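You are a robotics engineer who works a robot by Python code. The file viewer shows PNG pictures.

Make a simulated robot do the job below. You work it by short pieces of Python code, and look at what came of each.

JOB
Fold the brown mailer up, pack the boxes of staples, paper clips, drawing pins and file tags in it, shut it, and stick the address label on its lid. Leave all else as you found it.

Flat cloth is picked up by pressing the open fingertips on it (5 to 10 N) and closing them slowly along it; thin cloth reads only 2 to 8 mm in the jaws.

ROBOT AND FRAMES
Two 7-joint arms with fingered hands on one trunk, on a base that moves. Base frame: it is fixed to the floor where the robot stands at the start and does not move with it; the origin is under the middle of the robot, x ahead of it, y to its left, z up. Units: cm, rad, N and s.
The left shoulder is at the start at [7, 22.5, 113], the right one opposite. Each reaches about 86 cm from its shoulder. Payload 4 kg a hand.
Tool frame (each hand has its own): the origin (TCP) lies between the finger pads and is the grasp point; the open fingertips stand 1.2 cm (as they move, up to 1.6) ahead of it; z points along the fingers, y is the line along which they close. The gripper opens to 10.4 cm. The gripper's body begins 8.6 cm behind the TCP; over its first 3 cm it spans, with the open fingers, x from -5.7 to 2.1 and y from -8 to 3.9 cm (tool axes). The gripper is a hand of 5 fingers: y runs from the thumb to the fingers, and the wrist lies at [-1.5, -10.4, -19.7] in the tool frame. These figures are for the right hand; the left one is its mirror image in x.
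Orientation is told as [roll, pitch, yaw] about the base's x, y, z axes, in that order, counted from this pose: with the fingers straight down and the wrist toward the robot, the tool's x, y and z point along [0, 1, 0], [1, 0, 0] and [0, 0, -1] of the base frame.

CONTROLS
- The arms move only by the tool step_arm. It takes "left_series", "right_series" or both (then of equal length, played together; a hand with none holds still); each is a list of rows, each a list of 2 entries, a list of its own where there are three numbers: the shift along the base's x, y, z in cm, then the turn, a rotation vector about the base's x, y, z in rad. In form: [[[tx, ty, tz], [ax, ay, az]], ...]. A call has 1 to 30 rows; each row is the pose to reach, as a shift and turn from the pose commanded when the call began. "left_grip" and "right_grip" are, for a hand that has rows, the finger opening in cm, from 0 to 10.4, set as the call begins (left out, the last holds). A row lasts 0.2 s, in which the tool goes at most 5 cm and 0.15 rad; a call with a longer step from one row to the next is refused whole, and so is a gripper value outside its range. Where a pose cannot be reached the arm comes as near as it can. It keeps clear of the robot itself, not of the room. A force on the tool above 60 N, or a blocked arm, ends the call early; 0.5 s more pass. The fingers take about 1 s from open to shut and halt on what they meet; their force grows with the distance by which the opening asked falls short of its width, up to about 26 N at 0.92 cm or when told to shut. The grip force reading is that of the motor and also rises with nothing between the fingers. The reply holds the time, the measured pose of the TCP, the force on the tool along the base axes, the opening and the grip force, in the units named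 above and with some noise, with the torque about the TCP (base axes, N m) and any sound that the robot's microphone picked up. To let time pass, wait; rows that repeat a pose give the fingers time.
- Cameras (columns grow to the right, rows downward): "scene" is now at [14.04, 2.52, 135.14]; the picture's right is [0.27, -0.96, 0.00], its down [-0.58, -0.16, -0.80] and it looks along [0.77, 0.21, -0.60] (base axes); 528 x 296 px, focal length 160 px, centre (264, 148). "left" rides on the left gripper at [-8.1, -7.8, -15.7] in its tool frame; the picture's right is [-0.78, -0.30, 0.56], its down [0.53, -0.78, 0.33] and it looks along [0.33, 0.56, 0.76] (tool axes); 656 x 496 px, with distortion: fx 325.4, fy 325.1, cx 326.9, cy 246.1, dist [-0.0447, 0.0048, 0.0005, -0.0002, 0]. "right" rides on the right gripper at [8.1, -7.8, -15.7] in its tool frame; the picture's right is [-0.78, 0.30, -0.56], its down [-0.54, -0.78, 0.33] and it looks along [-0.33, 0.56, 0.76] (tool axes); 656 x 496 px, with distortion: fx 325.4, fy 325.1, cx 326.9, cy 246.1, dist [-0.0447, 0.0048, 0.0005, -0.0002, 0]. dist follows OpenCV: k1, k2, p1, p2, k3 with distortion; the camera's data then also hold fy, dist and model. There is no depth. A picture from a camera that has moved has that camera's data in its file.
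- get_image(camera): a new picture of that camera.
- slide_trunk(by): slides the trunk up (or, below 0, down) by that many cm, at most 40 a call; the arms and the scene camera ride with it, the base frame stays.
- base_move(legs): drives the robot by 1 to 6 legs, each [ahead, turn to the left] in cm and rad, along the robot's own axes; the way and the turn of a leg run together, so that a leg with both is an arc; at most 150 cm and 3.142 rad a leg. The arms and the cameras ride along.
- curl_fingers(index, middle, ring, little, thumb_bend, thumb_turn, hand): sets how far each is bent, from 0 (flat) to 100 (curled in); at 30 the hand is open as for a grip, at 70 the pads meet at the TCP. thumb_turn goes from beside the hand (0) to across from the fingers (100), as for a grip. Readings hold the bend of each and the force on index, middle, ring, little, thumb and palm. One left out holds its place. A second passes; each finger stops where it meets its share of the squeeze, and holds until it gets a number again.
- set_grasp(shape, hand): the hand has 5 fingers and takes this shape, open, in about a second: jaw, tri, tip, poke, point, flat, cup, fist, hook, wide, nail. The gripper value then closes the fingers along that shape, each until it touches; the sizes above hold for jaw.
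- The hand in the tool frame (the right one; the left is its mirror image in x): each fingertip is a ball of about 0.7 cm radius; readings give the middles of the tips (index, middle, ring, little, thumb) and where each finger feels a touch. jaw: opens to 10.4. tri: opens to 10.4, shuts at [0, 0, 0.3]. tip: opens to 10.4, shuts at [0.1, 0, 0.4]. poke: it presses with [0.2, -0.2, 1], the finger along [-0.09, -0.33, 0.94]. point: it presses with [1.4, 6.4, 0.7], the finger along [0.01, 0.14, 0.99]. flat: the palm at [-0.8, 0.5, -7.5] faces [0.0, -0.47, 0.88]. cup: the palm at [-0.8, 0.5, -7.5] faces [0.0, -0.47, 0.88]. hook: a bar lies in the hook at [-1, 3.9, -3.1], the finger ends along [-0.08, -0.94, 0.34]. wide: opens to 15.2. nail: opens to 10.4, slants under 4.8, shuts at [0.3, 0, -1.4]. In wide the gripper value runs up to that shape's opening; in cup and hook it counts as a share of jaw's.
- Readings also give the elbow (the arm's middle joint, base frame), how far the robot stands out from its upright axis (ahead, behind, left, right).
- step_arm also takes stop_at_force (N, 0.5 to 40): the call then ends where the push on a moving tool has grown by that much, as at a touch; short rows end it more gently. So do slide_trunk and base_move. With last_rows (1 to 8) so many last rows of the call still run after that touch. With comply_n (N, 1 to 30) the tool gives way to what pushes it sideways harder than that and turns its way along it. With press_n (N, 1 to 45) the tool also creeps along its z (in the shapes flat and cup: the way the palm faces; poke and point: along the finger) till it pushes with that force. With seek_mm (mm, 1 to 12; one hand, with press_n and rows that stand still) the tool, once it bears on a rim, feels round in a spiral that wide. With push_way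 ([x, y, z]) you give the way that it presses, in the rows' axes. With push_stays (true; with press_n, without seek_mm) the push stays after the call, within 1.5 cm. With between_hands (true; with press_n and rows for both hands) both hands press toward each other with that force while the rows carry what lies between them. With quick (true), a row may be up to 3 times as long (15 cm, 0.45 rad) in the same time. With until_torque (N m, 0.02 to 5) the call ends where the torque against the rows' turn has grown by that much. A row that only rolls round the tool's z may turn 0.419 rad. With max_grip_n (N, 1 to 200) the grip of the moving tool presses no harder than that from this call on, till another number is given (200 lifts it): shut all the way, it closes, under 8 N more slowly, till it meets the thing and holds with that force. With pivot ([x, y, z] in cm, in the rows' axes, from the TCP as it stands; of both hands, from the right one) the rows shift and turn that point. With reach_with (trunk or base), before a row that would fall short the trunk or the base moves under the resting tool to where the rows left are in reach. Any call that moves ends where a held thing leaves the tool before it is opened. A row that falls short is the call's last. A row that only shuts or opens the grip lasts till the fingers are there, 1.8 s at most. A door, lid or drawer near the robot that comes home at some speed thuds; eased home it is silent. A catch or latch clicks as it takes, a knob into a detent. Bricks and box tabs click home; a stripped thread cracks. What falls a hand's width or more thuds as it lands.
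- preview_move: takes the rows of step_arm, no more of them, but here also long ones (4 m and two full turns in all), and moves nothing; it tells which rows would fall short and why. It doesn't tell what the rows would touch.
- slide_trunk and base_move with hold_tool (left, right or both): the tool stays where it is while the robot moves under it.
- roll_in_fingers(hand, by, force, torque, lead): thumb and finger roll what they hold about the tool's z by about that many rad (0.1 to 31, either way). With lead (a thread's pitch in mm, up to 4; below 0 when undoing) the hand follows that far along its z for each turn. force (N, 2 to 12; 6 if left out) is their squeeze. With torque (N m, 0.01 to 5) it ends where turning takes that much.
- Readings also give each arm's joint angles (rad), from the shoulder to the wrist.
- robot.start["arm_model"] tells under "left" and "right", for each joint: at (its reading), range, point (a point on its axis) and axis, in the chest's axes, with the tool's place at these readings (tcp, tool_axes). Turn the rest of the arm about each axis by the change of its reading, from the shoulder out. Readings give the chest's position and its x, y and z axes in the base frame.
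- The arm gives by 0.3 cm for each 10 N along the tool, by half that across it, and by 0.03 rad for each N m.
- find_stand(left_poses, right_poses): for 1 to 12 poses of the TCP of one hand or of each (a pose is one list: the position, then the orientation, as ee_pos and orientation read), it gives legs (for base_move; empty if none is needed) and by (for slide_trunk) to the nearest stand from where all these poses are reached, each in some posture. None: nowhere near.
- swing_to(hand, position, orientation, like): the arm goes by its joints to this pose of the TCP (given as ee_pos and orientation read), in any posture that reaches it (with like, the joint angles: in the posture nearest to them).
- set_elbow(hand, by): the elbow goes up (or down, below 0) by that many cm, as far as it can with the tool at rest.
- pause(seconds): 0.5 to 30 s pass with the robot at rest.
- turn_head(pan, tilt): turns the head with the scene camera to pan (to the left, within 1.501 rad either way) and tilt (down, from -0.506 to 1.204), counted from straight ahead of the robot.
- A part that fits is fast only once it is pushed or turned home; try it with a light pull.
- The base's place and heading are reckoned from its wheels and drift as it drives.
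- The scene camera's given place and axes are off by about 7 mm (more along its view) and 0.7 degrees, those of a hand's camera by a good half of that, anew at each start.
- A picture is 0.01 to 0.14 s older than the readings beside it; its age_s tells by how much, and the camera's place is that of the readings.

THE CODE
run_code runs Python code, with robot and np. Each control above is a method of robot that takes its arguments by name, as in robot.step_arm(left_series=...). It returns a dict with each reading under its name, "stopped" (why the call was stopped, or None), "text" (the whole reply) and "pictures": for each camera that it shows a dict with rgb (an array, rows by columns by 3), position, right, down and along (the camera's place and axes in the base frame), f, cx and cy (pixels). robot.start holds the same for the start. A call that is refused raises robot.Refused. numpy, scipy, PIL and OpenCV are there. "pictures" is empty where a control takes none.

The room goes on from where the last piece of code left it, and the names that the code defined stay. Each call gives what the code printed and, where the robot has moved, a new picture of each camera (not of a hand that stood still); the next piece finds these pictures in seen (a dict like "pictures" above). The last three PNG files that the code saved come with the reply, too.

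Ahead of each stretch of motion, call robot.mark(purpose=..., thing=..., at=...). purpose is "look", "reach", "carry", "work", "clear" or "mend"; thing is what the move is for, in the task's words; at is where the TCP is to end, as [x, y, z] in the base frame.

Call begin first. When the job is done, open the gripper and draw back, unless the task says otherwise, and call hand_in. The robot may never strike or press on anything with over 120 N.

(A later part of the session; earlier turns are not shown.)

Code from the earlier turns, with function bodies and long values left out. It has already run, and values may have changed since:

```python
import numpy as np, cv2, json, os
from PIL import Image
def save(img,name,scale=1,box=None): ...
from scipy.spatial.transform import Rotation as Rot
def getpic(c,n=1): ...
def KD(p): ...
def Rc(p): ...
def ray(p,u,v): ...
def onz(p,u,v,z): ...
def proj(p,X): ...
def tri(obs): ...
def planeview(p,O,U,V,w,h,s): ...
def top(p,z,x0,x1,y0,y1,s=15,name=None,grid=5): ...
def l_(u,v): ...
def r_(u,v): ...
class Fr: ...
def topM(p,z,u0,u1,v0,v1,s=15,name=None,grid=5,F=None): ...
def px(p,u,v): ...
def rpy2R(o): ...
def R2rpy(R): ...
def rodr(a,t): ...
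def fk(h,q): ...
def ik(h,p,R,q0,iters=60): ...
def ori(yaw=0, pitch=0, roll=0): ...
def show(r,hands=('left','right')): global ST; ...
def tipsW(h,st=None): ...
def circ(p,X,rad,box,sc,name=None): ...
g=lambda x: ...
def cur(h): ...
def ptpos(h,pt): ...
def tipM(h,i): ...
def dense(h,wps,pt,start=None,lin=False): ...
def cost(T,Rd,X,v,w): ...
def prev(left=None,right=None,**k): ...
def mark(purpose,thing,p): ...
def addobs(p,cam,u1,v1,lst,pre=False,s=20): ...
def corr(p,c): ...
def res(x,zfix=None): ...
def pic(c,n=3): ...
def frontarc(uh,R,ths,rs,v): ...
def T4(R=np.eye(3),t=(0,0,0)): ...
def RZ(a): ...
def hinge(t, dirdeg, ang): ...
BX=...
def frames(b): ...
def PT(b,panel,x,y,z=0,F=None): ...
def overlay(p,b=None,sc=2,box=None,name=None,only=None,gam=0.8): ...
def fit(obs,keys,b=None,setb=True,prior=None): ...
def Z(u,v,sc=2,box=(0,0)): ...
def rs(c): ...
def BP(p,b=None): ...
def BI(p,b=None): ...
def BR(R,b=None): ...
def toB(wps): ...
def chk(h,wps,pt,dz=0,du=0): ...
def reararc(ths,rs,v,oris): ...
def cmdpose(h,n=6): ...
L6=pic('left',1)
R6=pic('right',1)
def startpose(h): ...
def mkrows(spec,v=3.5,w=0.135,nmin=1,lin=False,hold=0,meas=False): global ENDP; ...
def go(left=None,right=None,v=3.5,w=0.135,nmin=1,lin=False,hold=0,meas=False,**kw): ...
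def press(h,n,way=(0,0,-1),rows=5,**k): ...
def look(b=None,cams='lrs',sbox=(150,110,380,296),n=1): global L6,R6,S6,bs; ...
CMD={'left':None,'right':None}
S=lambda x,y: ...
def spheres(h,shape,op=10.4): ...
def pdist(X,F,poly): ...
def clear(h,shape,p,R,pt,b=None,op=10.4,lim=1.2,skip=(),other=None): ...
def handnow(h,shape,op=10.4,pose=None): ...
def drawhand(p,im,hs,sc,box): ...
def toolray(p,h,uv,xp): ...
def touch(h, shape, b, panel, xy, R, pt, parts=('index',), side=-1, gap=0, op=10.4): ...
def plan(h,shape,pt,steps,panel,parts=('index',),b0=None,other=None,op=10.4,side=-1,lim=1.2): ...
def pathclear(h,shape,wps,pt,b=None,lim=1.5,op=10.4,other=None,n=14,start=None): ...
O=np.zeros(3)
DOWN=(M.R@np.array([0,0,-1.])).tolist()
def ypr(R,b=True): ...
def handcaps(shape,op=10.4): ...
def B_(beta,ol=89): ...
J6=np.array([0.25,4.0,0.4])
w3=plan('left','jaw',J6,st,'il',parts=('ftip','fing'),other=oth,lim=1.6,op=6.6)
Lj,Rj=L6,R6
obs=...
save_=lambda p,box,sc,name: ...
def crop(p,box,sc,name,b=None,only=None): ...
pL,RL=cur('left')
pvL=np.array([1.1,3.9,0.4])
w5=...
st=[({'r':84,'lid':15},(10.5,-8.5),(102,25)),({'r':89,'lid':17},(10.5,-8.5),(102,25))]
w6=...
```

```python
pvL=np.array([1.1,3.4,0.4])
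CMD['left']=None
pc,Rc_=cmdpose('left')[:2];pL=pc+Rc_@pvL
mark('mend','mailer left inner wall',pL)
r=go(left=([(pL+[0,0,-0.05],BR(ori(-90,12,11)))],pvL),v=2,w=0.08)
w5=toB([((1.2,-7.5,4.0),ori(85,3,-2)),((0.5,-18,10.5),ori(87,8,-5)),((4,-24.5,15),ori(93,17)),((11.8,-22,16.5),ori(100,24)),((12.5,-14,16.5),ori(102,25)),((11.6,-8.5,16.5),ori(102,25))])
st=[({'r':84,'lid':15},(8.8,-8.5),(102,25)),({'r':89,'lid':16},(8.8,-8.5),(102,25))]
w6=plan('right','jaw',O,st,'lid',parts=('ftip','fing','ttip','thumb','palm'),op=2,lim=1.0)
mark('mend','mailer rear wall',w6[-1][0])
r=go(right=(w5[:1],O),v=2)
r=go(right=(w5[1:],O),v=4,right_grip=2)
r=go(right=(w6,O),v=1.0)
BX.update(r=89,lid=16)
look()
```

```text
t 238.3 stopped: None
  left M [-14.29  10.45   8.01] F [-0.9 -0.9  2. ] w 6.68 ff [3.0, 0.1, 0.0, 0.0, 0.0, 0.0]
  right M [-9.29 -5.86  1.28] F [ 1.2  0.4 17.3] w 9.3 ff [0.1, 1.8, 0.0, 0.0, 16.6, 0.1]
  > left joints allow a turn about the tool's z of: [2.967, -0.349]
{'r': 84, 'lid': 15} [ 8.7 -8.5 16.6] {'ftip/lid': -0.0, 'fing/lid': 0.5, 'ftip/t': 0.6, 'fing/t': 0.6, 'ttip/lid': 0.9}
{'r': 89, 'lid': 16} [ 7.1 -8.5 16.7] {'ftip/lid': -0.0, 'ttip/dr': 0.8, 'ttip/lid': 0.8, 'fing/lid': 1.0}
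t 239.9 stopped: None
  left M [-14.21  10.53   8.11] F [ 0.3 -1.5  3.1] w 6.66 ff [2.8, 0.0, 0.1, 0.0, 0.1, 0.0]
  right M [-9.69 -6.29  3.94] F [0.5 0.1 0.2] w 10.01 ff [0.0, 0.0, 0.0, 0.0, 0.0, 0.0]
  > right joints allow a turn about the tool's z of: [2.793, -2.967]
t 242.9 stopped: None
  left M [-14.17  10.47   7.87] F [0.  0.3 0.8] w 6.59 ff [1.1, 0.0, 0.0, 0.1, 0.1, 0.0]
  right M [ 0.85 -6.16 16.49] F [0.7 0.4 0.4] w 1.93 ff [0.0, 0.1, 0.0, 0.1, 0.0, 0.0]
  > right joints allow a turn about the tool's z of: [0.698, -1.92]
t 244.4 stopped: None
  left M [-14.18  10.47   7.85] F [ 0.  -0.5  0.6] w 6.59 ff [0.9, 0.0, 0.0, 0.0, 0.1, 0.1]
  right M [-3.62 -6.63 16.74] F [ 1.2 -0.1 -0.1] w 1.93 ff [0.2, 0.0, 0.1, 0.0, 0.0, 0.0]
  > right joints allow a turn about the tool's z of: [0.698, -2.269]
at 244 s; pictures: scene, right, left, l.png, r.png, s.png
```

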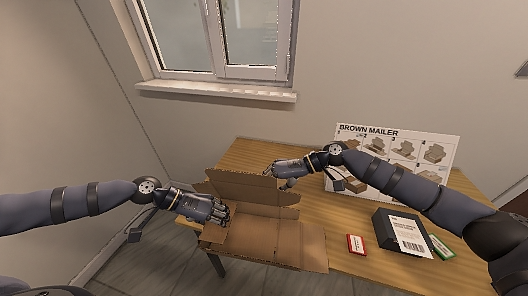

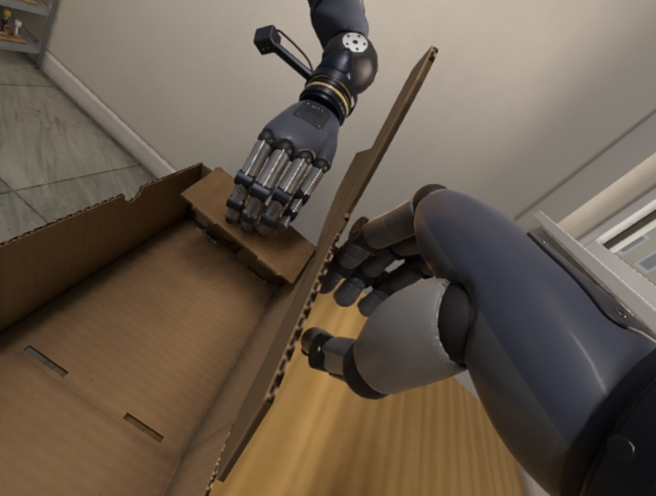

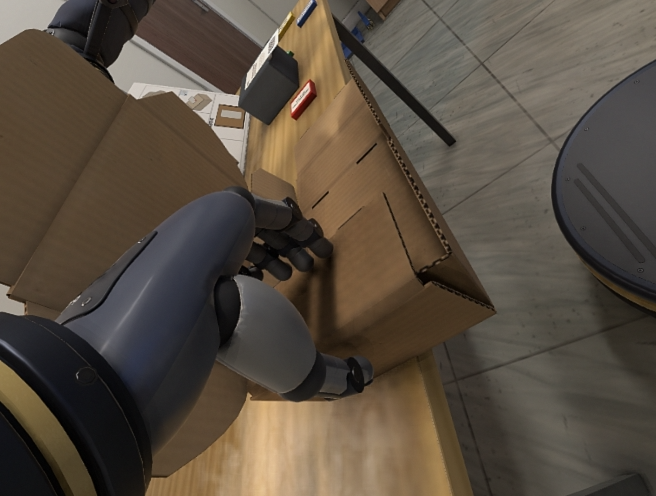

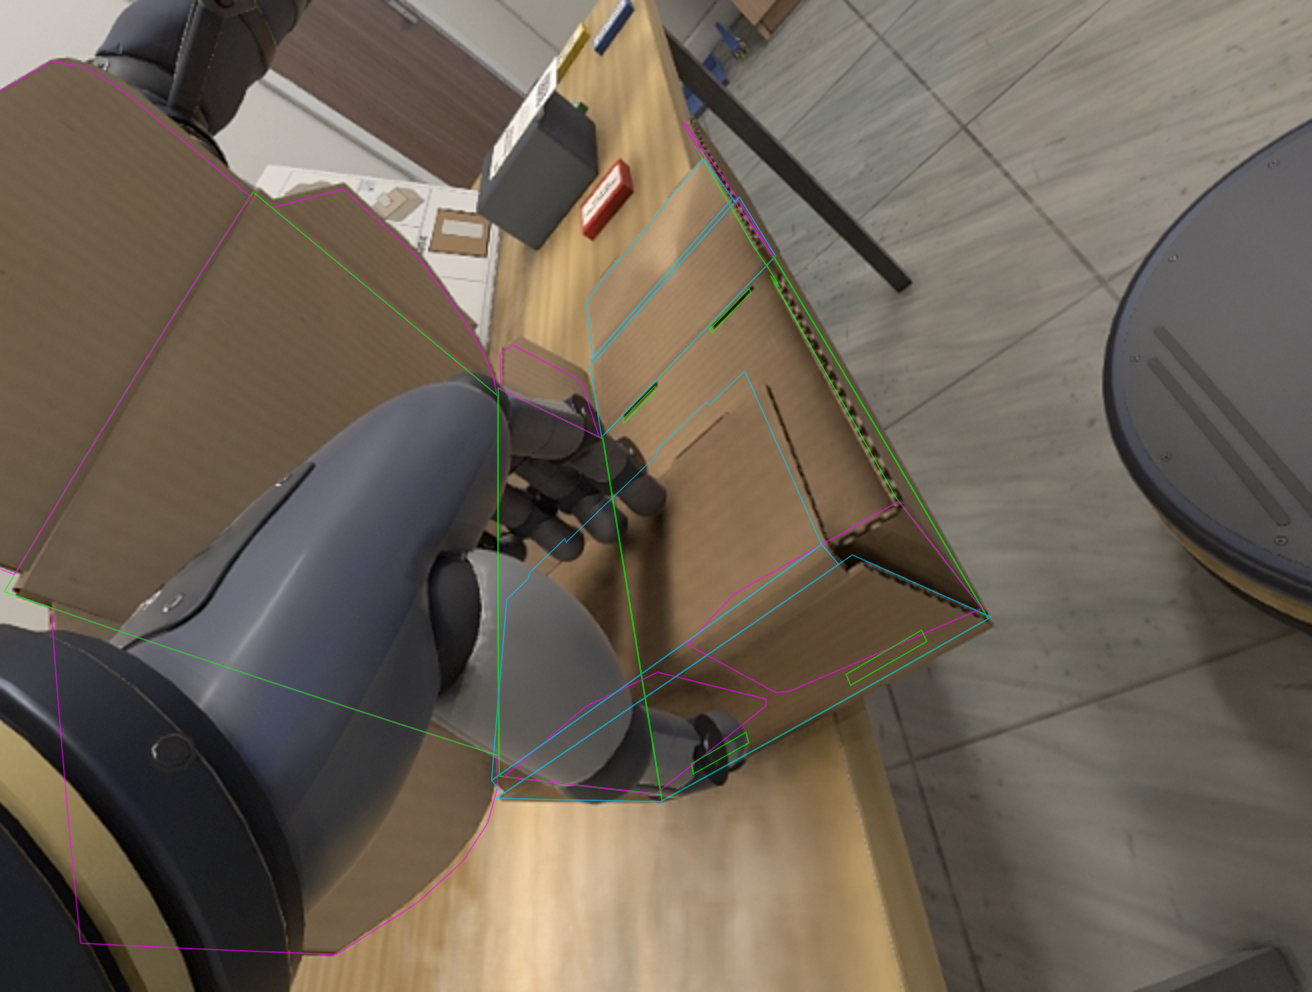

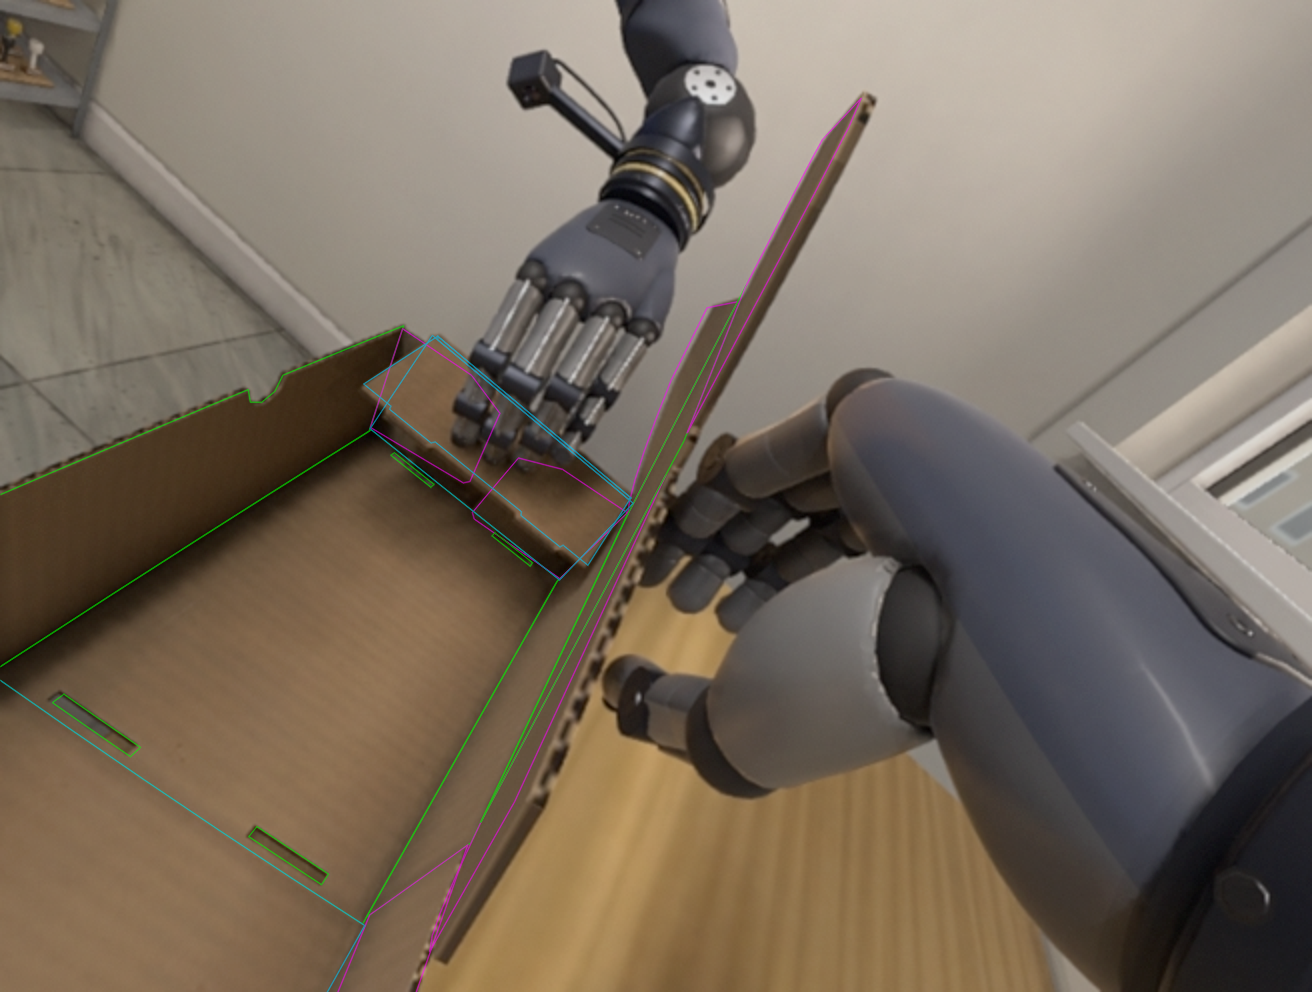

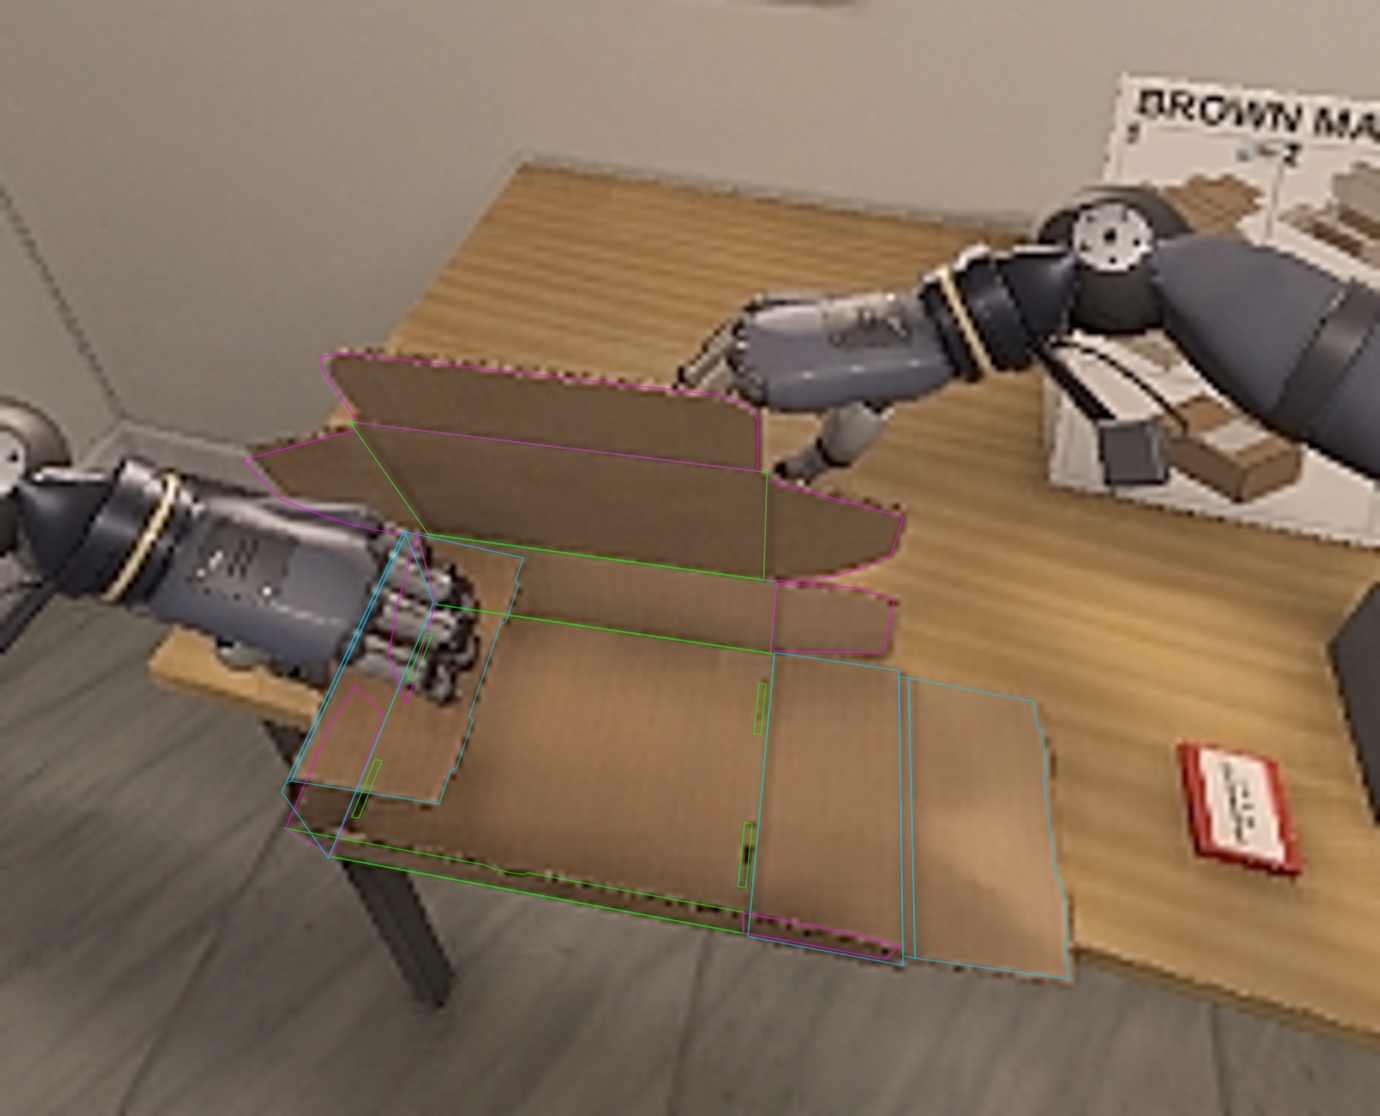

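```python
BX.update(r=87,lid=17,ol=84,sl=51,il=51)
Rs=BR(ori(0,-21,0));JF=np.array([-0.25,5.9,0.37])
def thumbgap(uf,op,f):
    jf=np.array([-0.25,op/2+0.7,0.37]);c=clear('right','jaw',BP((uf,-5.5,0.95)),Rs,jf,{**BX,'f':f},op=op,lim=4,other=handnow('left','jaw',6.6));return {k:v for k,v in c.items() if k.split('/')[1] in('f','lid','hand','r','dr') and v<2.5}
for uf,op,f in((-1.2,10.4,78.5),(-0.7,10.4,78.5),(-1.2,9.0,89),(-1.2,8.4,89)): print(uf,op,f,thumbgap(uf,op,f))
Ps=BP((-1.3,-5.5,1.5))
w7=[(BP((9,-13,16.8)),BR(ori(102,25))),(BP((8.8,-22,16.5)),BR(ori(95,20))),(BP((2,-24.5,15)),BR(ori(72,8))),(BP((-3.5,-17,13)),BR(ori(38,-8))),(BP((-6.5,-8,10.5)),BR(ori(8,-19)))]
w8=[(Ps+[-0.2,0,4.5]-Rs@JF,Rs),(Ps-Rs@JF,Rs)]
oL=handnow('left','jaw',6.6)
pathclear('right','jaw',w7+w8,O,op=10.4,lim=1.8,other=oL,n=25)
chk('right',w7+w8,O);prev(right=(w7+w8,O),v=4)
```

```text
-1.2 10.4 78.5 {'ttip/f': 0.7, 'thumb/f': 0.8}
-0.7 10.4 78.5 {'ttip/f': 0.2, 'thumb/f': 0.6}
-1.2 9.0 89 {'thumb/f': 0.7, 'ttip/f': 0.8}
-1.2 8.4 89 {'ttip/f': 0.3, 'thumb/f': 0.3}
clearance {'ftip/lid': (0.1, 0.02), 'ftip/t': (1.1, 0.02), 'fing/lid': (1.2, 0.02), 'fing/t': (1.2, 0.02), 'ttip/dr': (1.6, 0.02), 'ftip/dr': (0.2, 0.31), 'fing/dr': (0.6, 0.61), 'ftip/base': (0.6, 1.0), 'ftip/table': (0.8, 1.0), 'ttip/f': (1.0, 1.0), 'thumb/f': (1.3, 1.0)}
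['d51 m0.80', 'd48 m0.74', 'd35 m0.41', 'd30 m0.22', 'd37 m0.47', 'd40 m0.37', 'd41 m0.37']
19 rows: every row is in reach
right fingertips at the last pose, as now bent (base frame): [[39.4, 25.1, 79.1], [40.2, 23.6, 79.0], [41.0, 22.2, 79.4], [42.3, 21.2, 80.4], [36.8, 23.1, 80.4]]
at 244 s; pictures: scene
```

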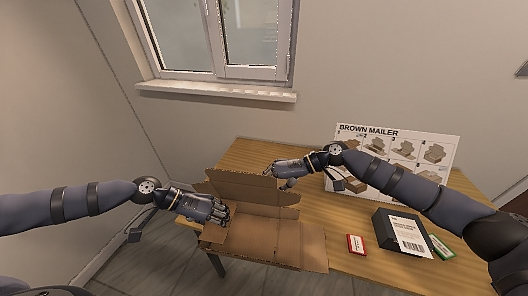

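```python
Ps=BP((-0.95,-5.5,1.4))
w7=[(BP((9,-13,16.6)),BR(ori(102,25))),(BP((8.8,-21,16.3)),BR(ori(95,20))),(BP((2,-22.5,14.5)),BR(ori(72,8))),(BP((-3.8,-16.5,13)),BR(ori(40,-7))),(BP((-6.5,-8,10.5)),BR(ori(8,-19)))]
w8=[(Ps+[-0.3,0,4.5]-Rs@JF,Rs),(Ps-Rs@JF,Rs)]
pathclear('right','jaw',w7[:3],O,op=2,lim=1.5);pathclear('right','jaw',w7[3:]+w8,O,op=10.4,lim=1.5,start=w7[2])
mark('reach','mailer front wall',w8[-1][0])
r=go(right=(w7[:3],O),v=4)
r=go(right=(w7[3:]+w8,O),v=3.5,right_grip=10.4)
press('right',13,rows=4)
print([BI(tipM('right',i)).round(1) for i in range(5)])
look(cams='lr')
```

```text
clearance {'ftip/lid': (0.2, 0.04), 'ttip/dr': (1.0, 0.04), 'ttip/lid': (1.0, 0.04), 'fing/lid': (1.1, 0.04), 'ftip/t': (1.2, 0.04), 'fing/t': (1.2, 0.04), 'ftip/dr': (1.2, 0.11)}
clearance {'ftip/dr': (-0.4, 0.04), 'fing/dr': (-0.0, 0.11), 'ftip/base': (0.5, 1.0), 'ttip/f': (0.7, 1.0), 'ftip/table': (0.7, 1.0), 'thumb/f': (1.1, 1.0)}
t 246.5 stopped: None
  left M [-14.14  10.46   7.86] F [0.4 0.  1.6] w 6.59 ff [1.2, 0.0, 0.0, 0.1, 0.0, 0.1]
  right M [ -7.47 -21.06  14.55] F [-0.5 -0.2  0. ] w 1.93 ff [0.0, 0.0, 0.0, 0.0, 0.0, 0.1]
  > right joints allow a turn about the tool's z of: [2.618, -3.142]
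t 250.2 stopped: None
  left M [-14.15  10.49   7.85] F [-0.7  0.1  0.7] w 6.73 ff [0.9, 0.1, 0.0, 0.0, 0.1, 0.0]
  right M [-17.34  -4.85   3.74] F [-0.  -0.1 -0.8] w 9.68 ff [0.0, 0.0, 0.0, 0.0, 0.1, 0.1]
  > right joints allow a turn about the tool's z of: [1.396, -3.491]
t 251.5 stopped: None
  left M [-14.21  10.45   7.87] F [1.1 0.7 0.7] w 6.58 ff [0.8, 0.0, 0.0, 0.0, 0.1, 0.0]
  right M [-17.17  -4.86   3.4 ] F [ 0.6 -1.7 13.6] w 9.64 ff [0.0, 12.4, 0.0, 0.1, 1.3, 0.0]
  > right joints allow a turn about the tool's z of: [1.222, -3.491]
[array([-0.8, -4.8,  1. ]), array([-0.9, -6.4,  1. ]), array([-0.5, -7.9,  1.4]), array([-0.2, -9.6,  3.1]), array([-11.8,  -5.3,   5.4])]
at 252 s; pictures: scene, right, l.png, r.png
```

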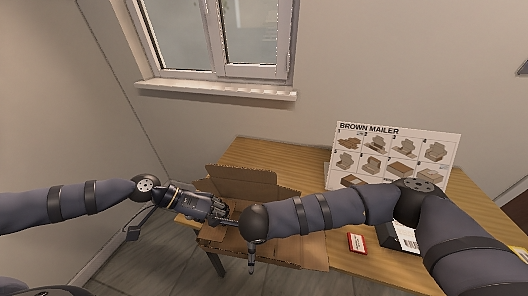

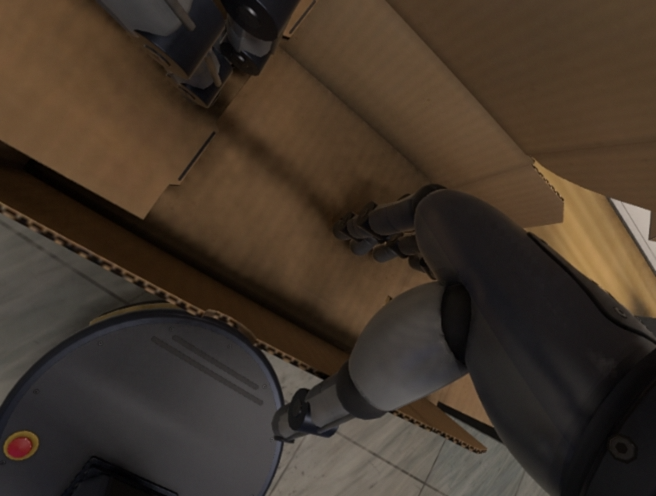

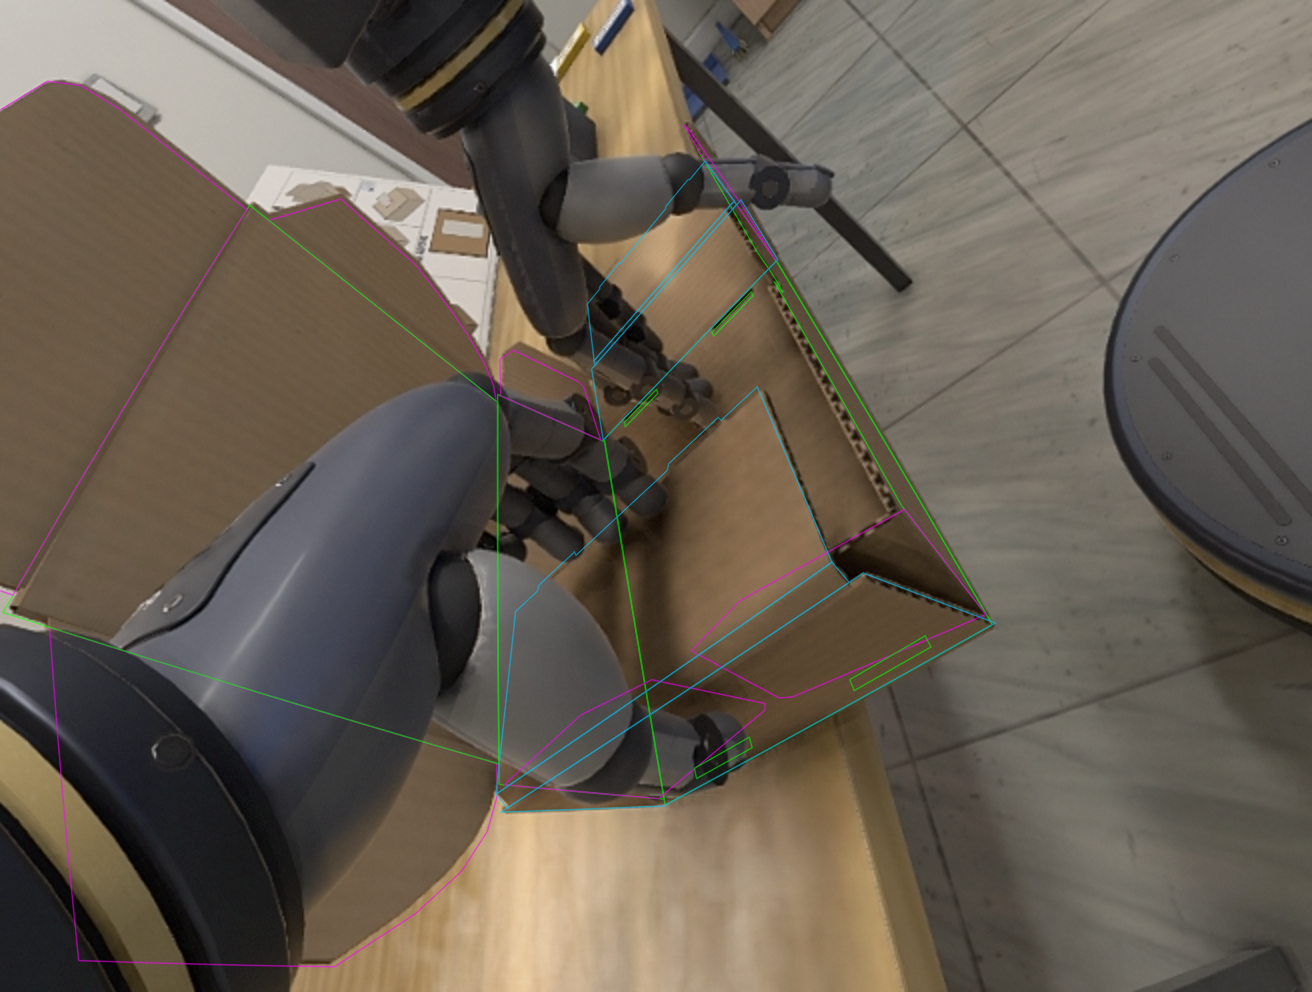

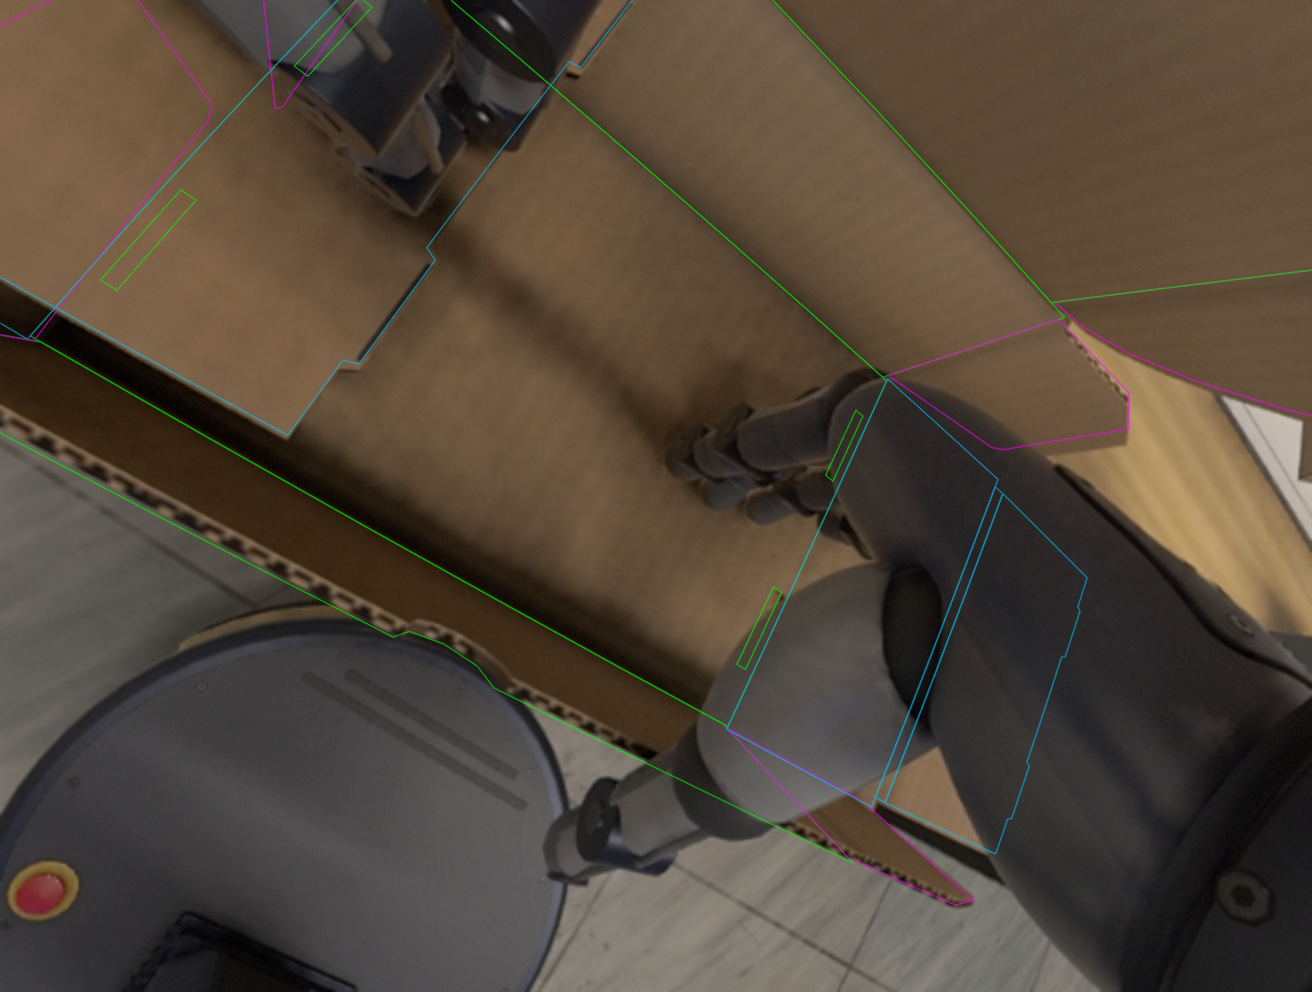

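```python
c,R=cur('right')
for nm,a,b_ in(('tip',(820,188),(568,852)),('ip',(770,188),(610,830)),('mcp',(685,183),(715,785))):
    print(nm,toolray(R6,'right',Z(*b_),0.1).round(1))
    try:
        X=tri([L6,R6],[Z(*a),Z(*b_)]);print('  ',X)
    except Exception as e: print(e)
cl=cur('left')
for nm,q in(('tip',(730,745)),('ip',(712,750)),('mcp',(615,765))): print('left thumb at 6.6',nm,toolray(L6,'left',Z(*q),-0.1).round(1))
```

```text
tip [ 0.1 -6.2  0.1]
tri() takes 1 positional argument but 2 were given
ip [ 0.1 -5.6 -1.4]
tri() takes 1 positional argument but 2 were given
mcp [ 0.1 -4.6 -4.7]
tri() takes 1 positional argument but 2 were given
left thumb at 6.6 tip [-0.1 -4.1  1. ]
left thumb at 6.6 ip [-0.1 -4.2 -0.2]
left thumb at 6.6 mcp [-0.1 -4.6 -4.6]
at 252 s; pictures: none, as the robot has not moved
```

```python
p0=ptpos('right',JF);R1=Rot.from_rotvec(np.radians(3)*BR(np.eye(3))[:,1]).as_matrix()@cur('right')[1];print(ypr(R1))
mark('work','mailer front wall',p0)
r=go(right=([(p0+R1@np.array([0,0.55,0]),R1)],JF),v=0.4,w=0.03,meas=True,hold=2,press_n=13,push_way=DOWN,push_stays=True,right_grip=9.3)
print([BI(tipM('right',i)).round(1) for i in range(5)])
BX.update(f=89)
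look(cams='lr')
```

```text
[  0.  -23.3   0.3]
t 253.0 stopped: None
  left M [-14.21  10.48   7.87] F [ 0.2 -0.9  0.4] w 6.58 ff [0.7, 0.1, 0.0, 0.0, 0.0, 0.0]
  right M [-16.45  -4.8    3.41] F [ 1.1  0.2 11.8] w 9.09 ff [0.0, 10.7, 0.0, 0.0, 0.5, 0.1]
  > right joints allow a turn about the tool's z of: [1.222, -3.316]
[array([-1. , -4.7,  1. ]), array([-0.7, -6.4,  1.1]), array([-0.8, -8.1,  1.3]), array([-0.3, -9.5,  2.9]), array([-9.9, -5.3,  4.9])]
at 253 s; pictures: scene, right, l.png, r.png
```

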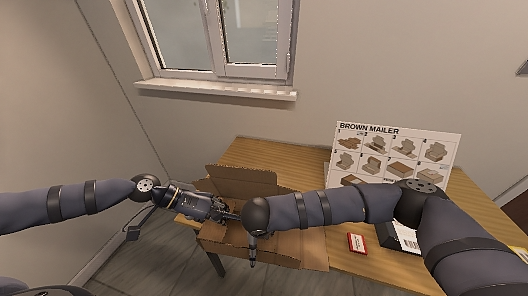

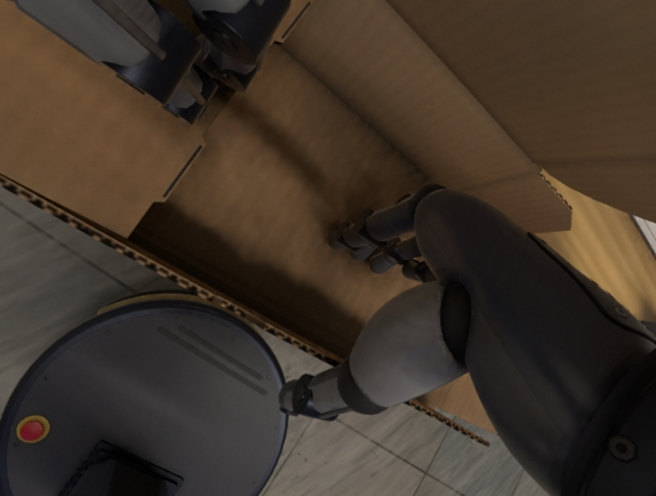

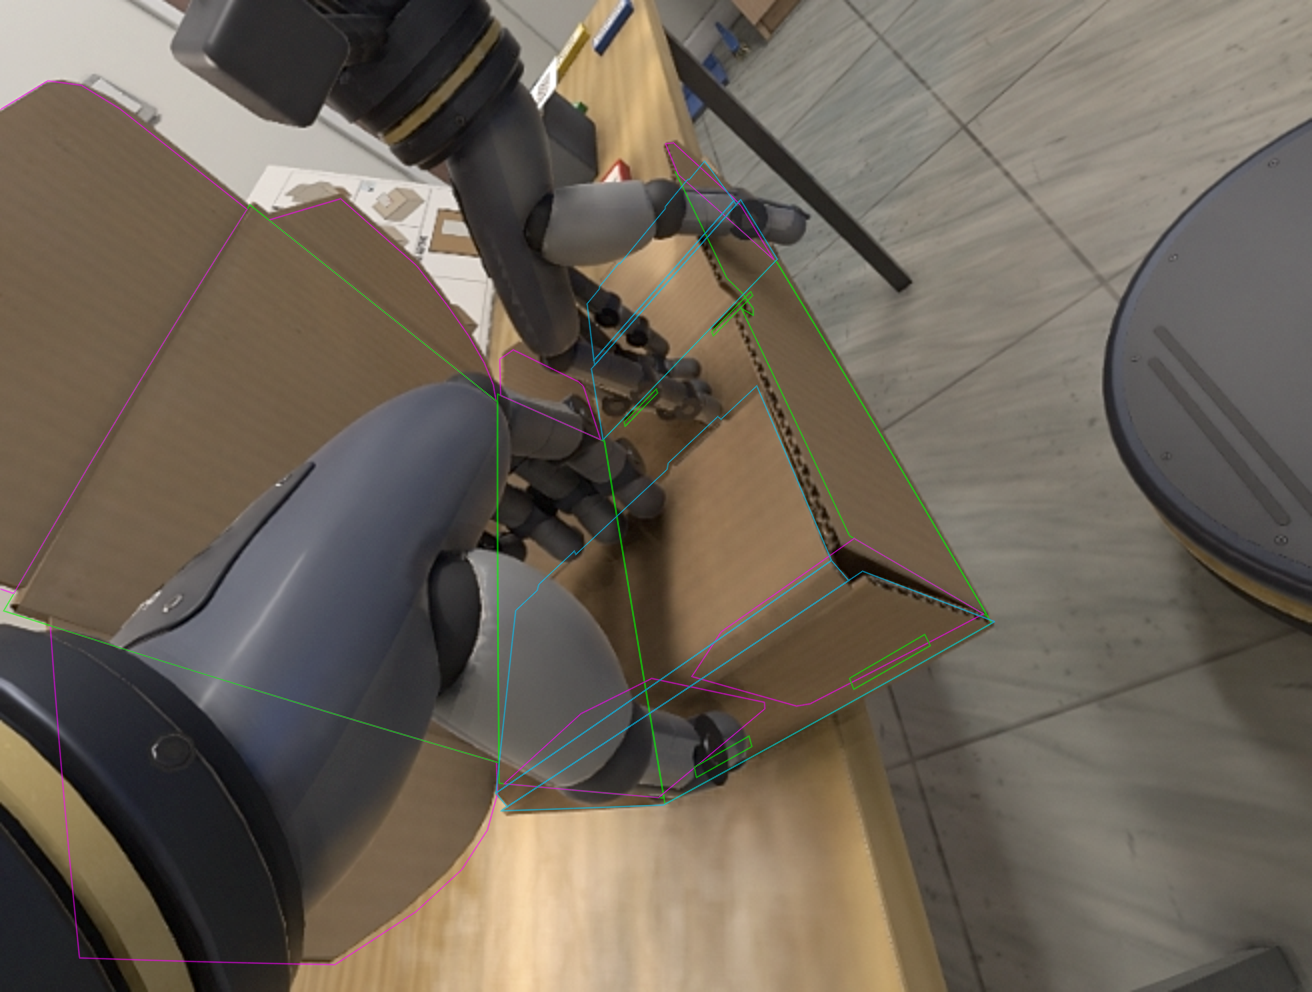

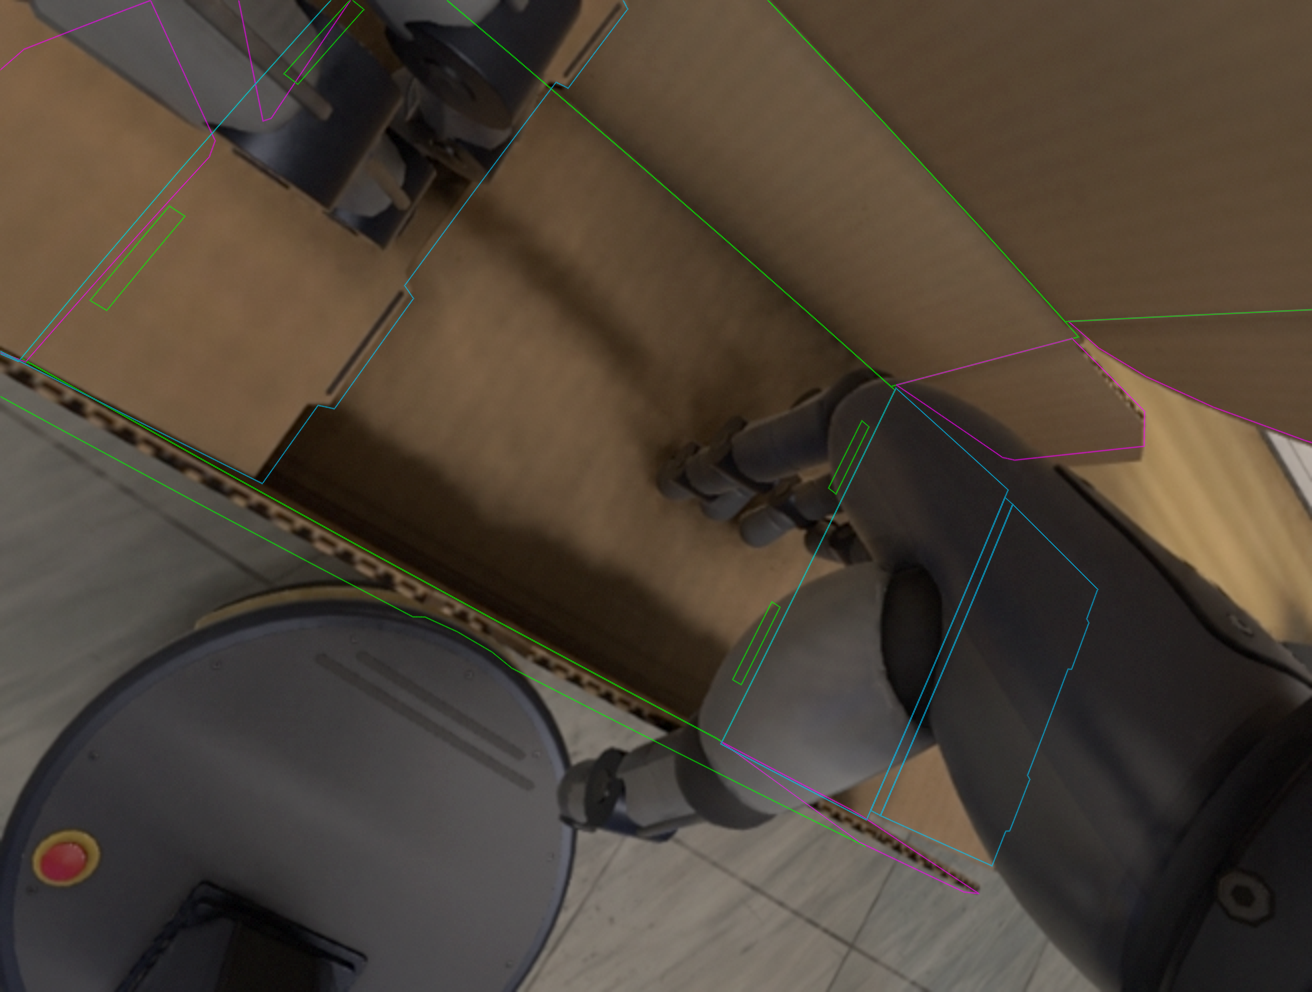

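```python
fit([(L6,'il',(7.5,7.03),Z(757,388)),(R6,'il',(7.5,7.03),Z(257,477)),(L6,'ol',(7.8,7.75),Z(866,573)),(L6,'f',(7.65,-11.2),Z(838,548)),(R6,'r',(7.65,-11.2),Z(1078,338))],['ol','sl','f','r'])
be=(BX['sl']+BX['il']);BX.update(sl=be/2,il=be/2)
JI6=np.array(ST['left_fingertips'][0]);print(JI6,(np.linalg.inv(frames(BX)['il'])@np.r_[tipM('left',0),1]).round(2))
st=[(B_(116,86),(5.7,2.1),(-90,9,10)),(B_(130,87),(5.5,2.0),(-90,5,9)),(B_(143,87),(5.3,1.9),(-90,2,8))]
w9=plan('left','jaw',JI6,st,'il',parts=('ftip','fing'),other=handnow('right','jaw',9.3),lim=1.6,op=6.5)
chk('left',w9,JI6)
mark('work','mailer left inner wall',w9[-1][0])
r=go(left=(w9,JI6),v=0.8,stop_at_force=5)
BX.update(B_(143,87))
print([BI(tipM('left',i)).round(1) for i in range(5)])
look(cams='lr')
```

```text
{'ol': 83.2, 'sl': 51.82, 'f': 92.09, 'r': 87.43} res [0.3 1.5 1.3 1.9 0.2]
[-0.57  3.98  0.27] [ 6.26  2.   -0.65  1.  ]
{'ol': 86, 'sl': 58.0, 'il': 58.0} [-2.1  5.9  6.9] {'ftip/il': -0.0, 'ttip/ol': 1.1, 'ttip/sl': 1.4}
{'ol': 87, 'sl': 65.0, 'il': 65.0} [-2.   6.4  5.6] {'ftip/il': -0.0}
{'ol': 87, 'sl': 71.5, 'il': 71.5} [-1.9  7.2  4.6] {'ftip/il': -0.0}
['d33 m0.33', 'd33 m0.34', 'd34 m0.35']
t 255.1 stopped: None
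  left M [-14.27  11.96   4.9 ] F [ 0.2 -3.1  0.2] w 6.76 ff [2.8, 0.7, 0.1, 0.0, 0.0, 0.1]
  right M [-16.4   -4.71   3.26] F [ 1.9  0.2 13.5] w 8.84 ff [1.3, 11.1, 0.0, 0.0, 0.6, 0.0]
  > left joints allow a turn about the tool's z of: [2.967, -0.349]
[array([-2. ,  6.9,  4.5]), array([-0.3,  7. ,  4.8]), array([1.3, 7. , 5.4]), array([2.6, 6.9, 6.8]), array([-1.4, 15.2,  4.5])]
at 255 s; pictures: scene, left, l.png, r.png
```

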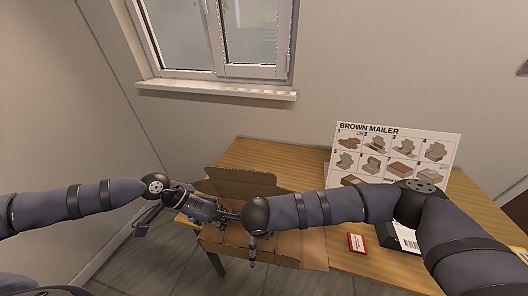

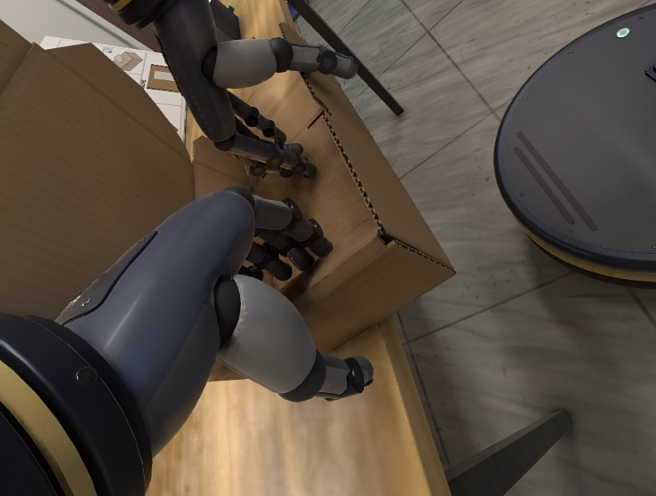

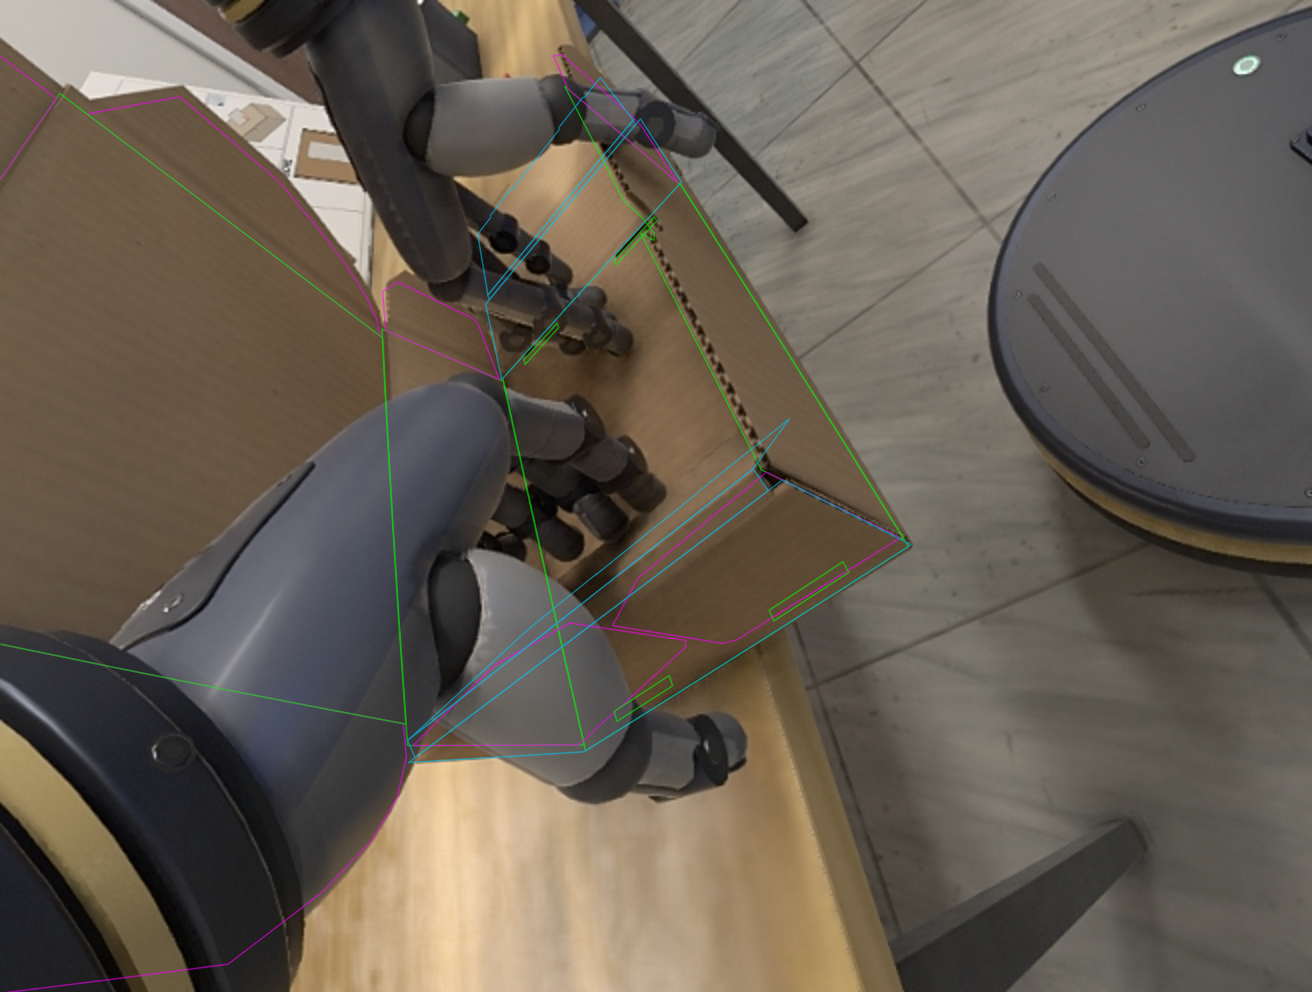

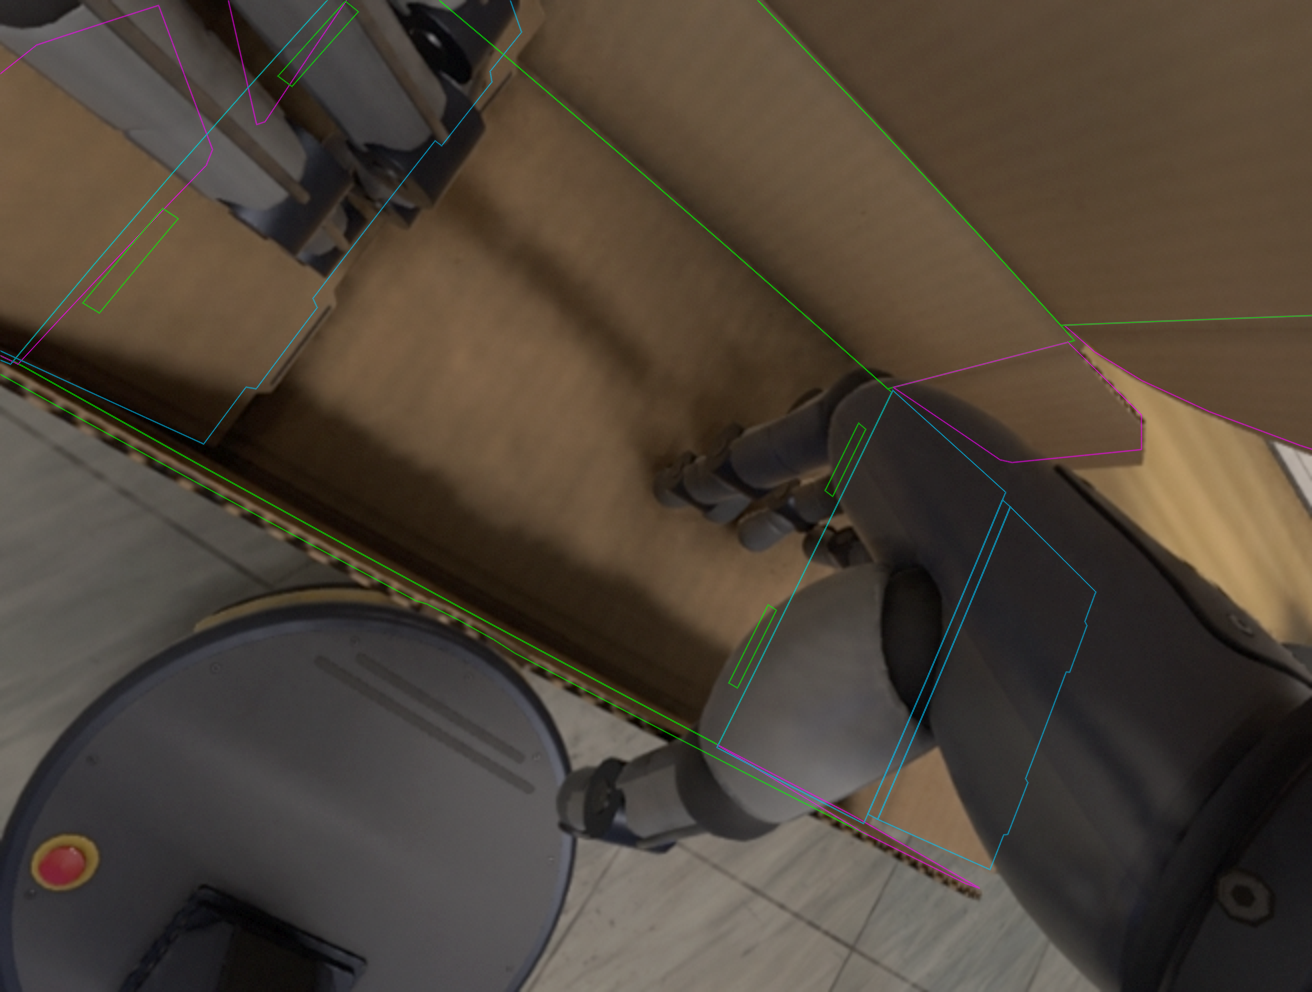

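```python
print(BI(cur('left')[0]))
wq=[(BP((-1.4,11.14,3.15)),BR(ori(-90,0,6)))]
print(clear('left','jaw',*wq[0],O,{**BX,**B_(180,90)},op=0.8,lim=1.2))
r=go(left=(wq,O),v=0.45,hold=5,left_grip=0,max_grip_n=7)
BX.update(B_(180,90))
print([BI(tipM('left',i)).round(1) for i in range(5)])
look(cams='lrs')
```

```text
[-1.422 11.12   4.901]
{'ftip/erl': -0.4, 'ftip/il': -0.1, 'ttip/ol': 0.0, 'ftip/efl': 0.1, 'ttip/efl': 0.5, 'ftip/ol': 0.5, 'ttip/il': 0.6, 'ftip/sl': 1.0}
t 257.8 stopped: None
  left M [-14.36  12.06   3.21] F [-1.1 -1.1  1.6] w 4.7 ff [0.0, 0.1, 1.2, 0.2, 0.0, 0.0]
  right M [-16.4   -4.7    3.26] F [ 1.5 -0.1 13.7] w 8.84 ff [1.5, 11.1, 0.1, 0.0, 0.9, 0.1]
  > left joints allow a turn about the tool's z of: [2.967, -0.349]
[array([-2.1,  7. ,  2.7]), array([-0.4,  7.1,  2.9]), array([1.1, 7.6, 3.5]), array([2.7, 8.4, 4.8]), array([-1.4, 13.2,  3. ])]
at 258 s; pictures: scene, left, l.png, r.png, s.png
```

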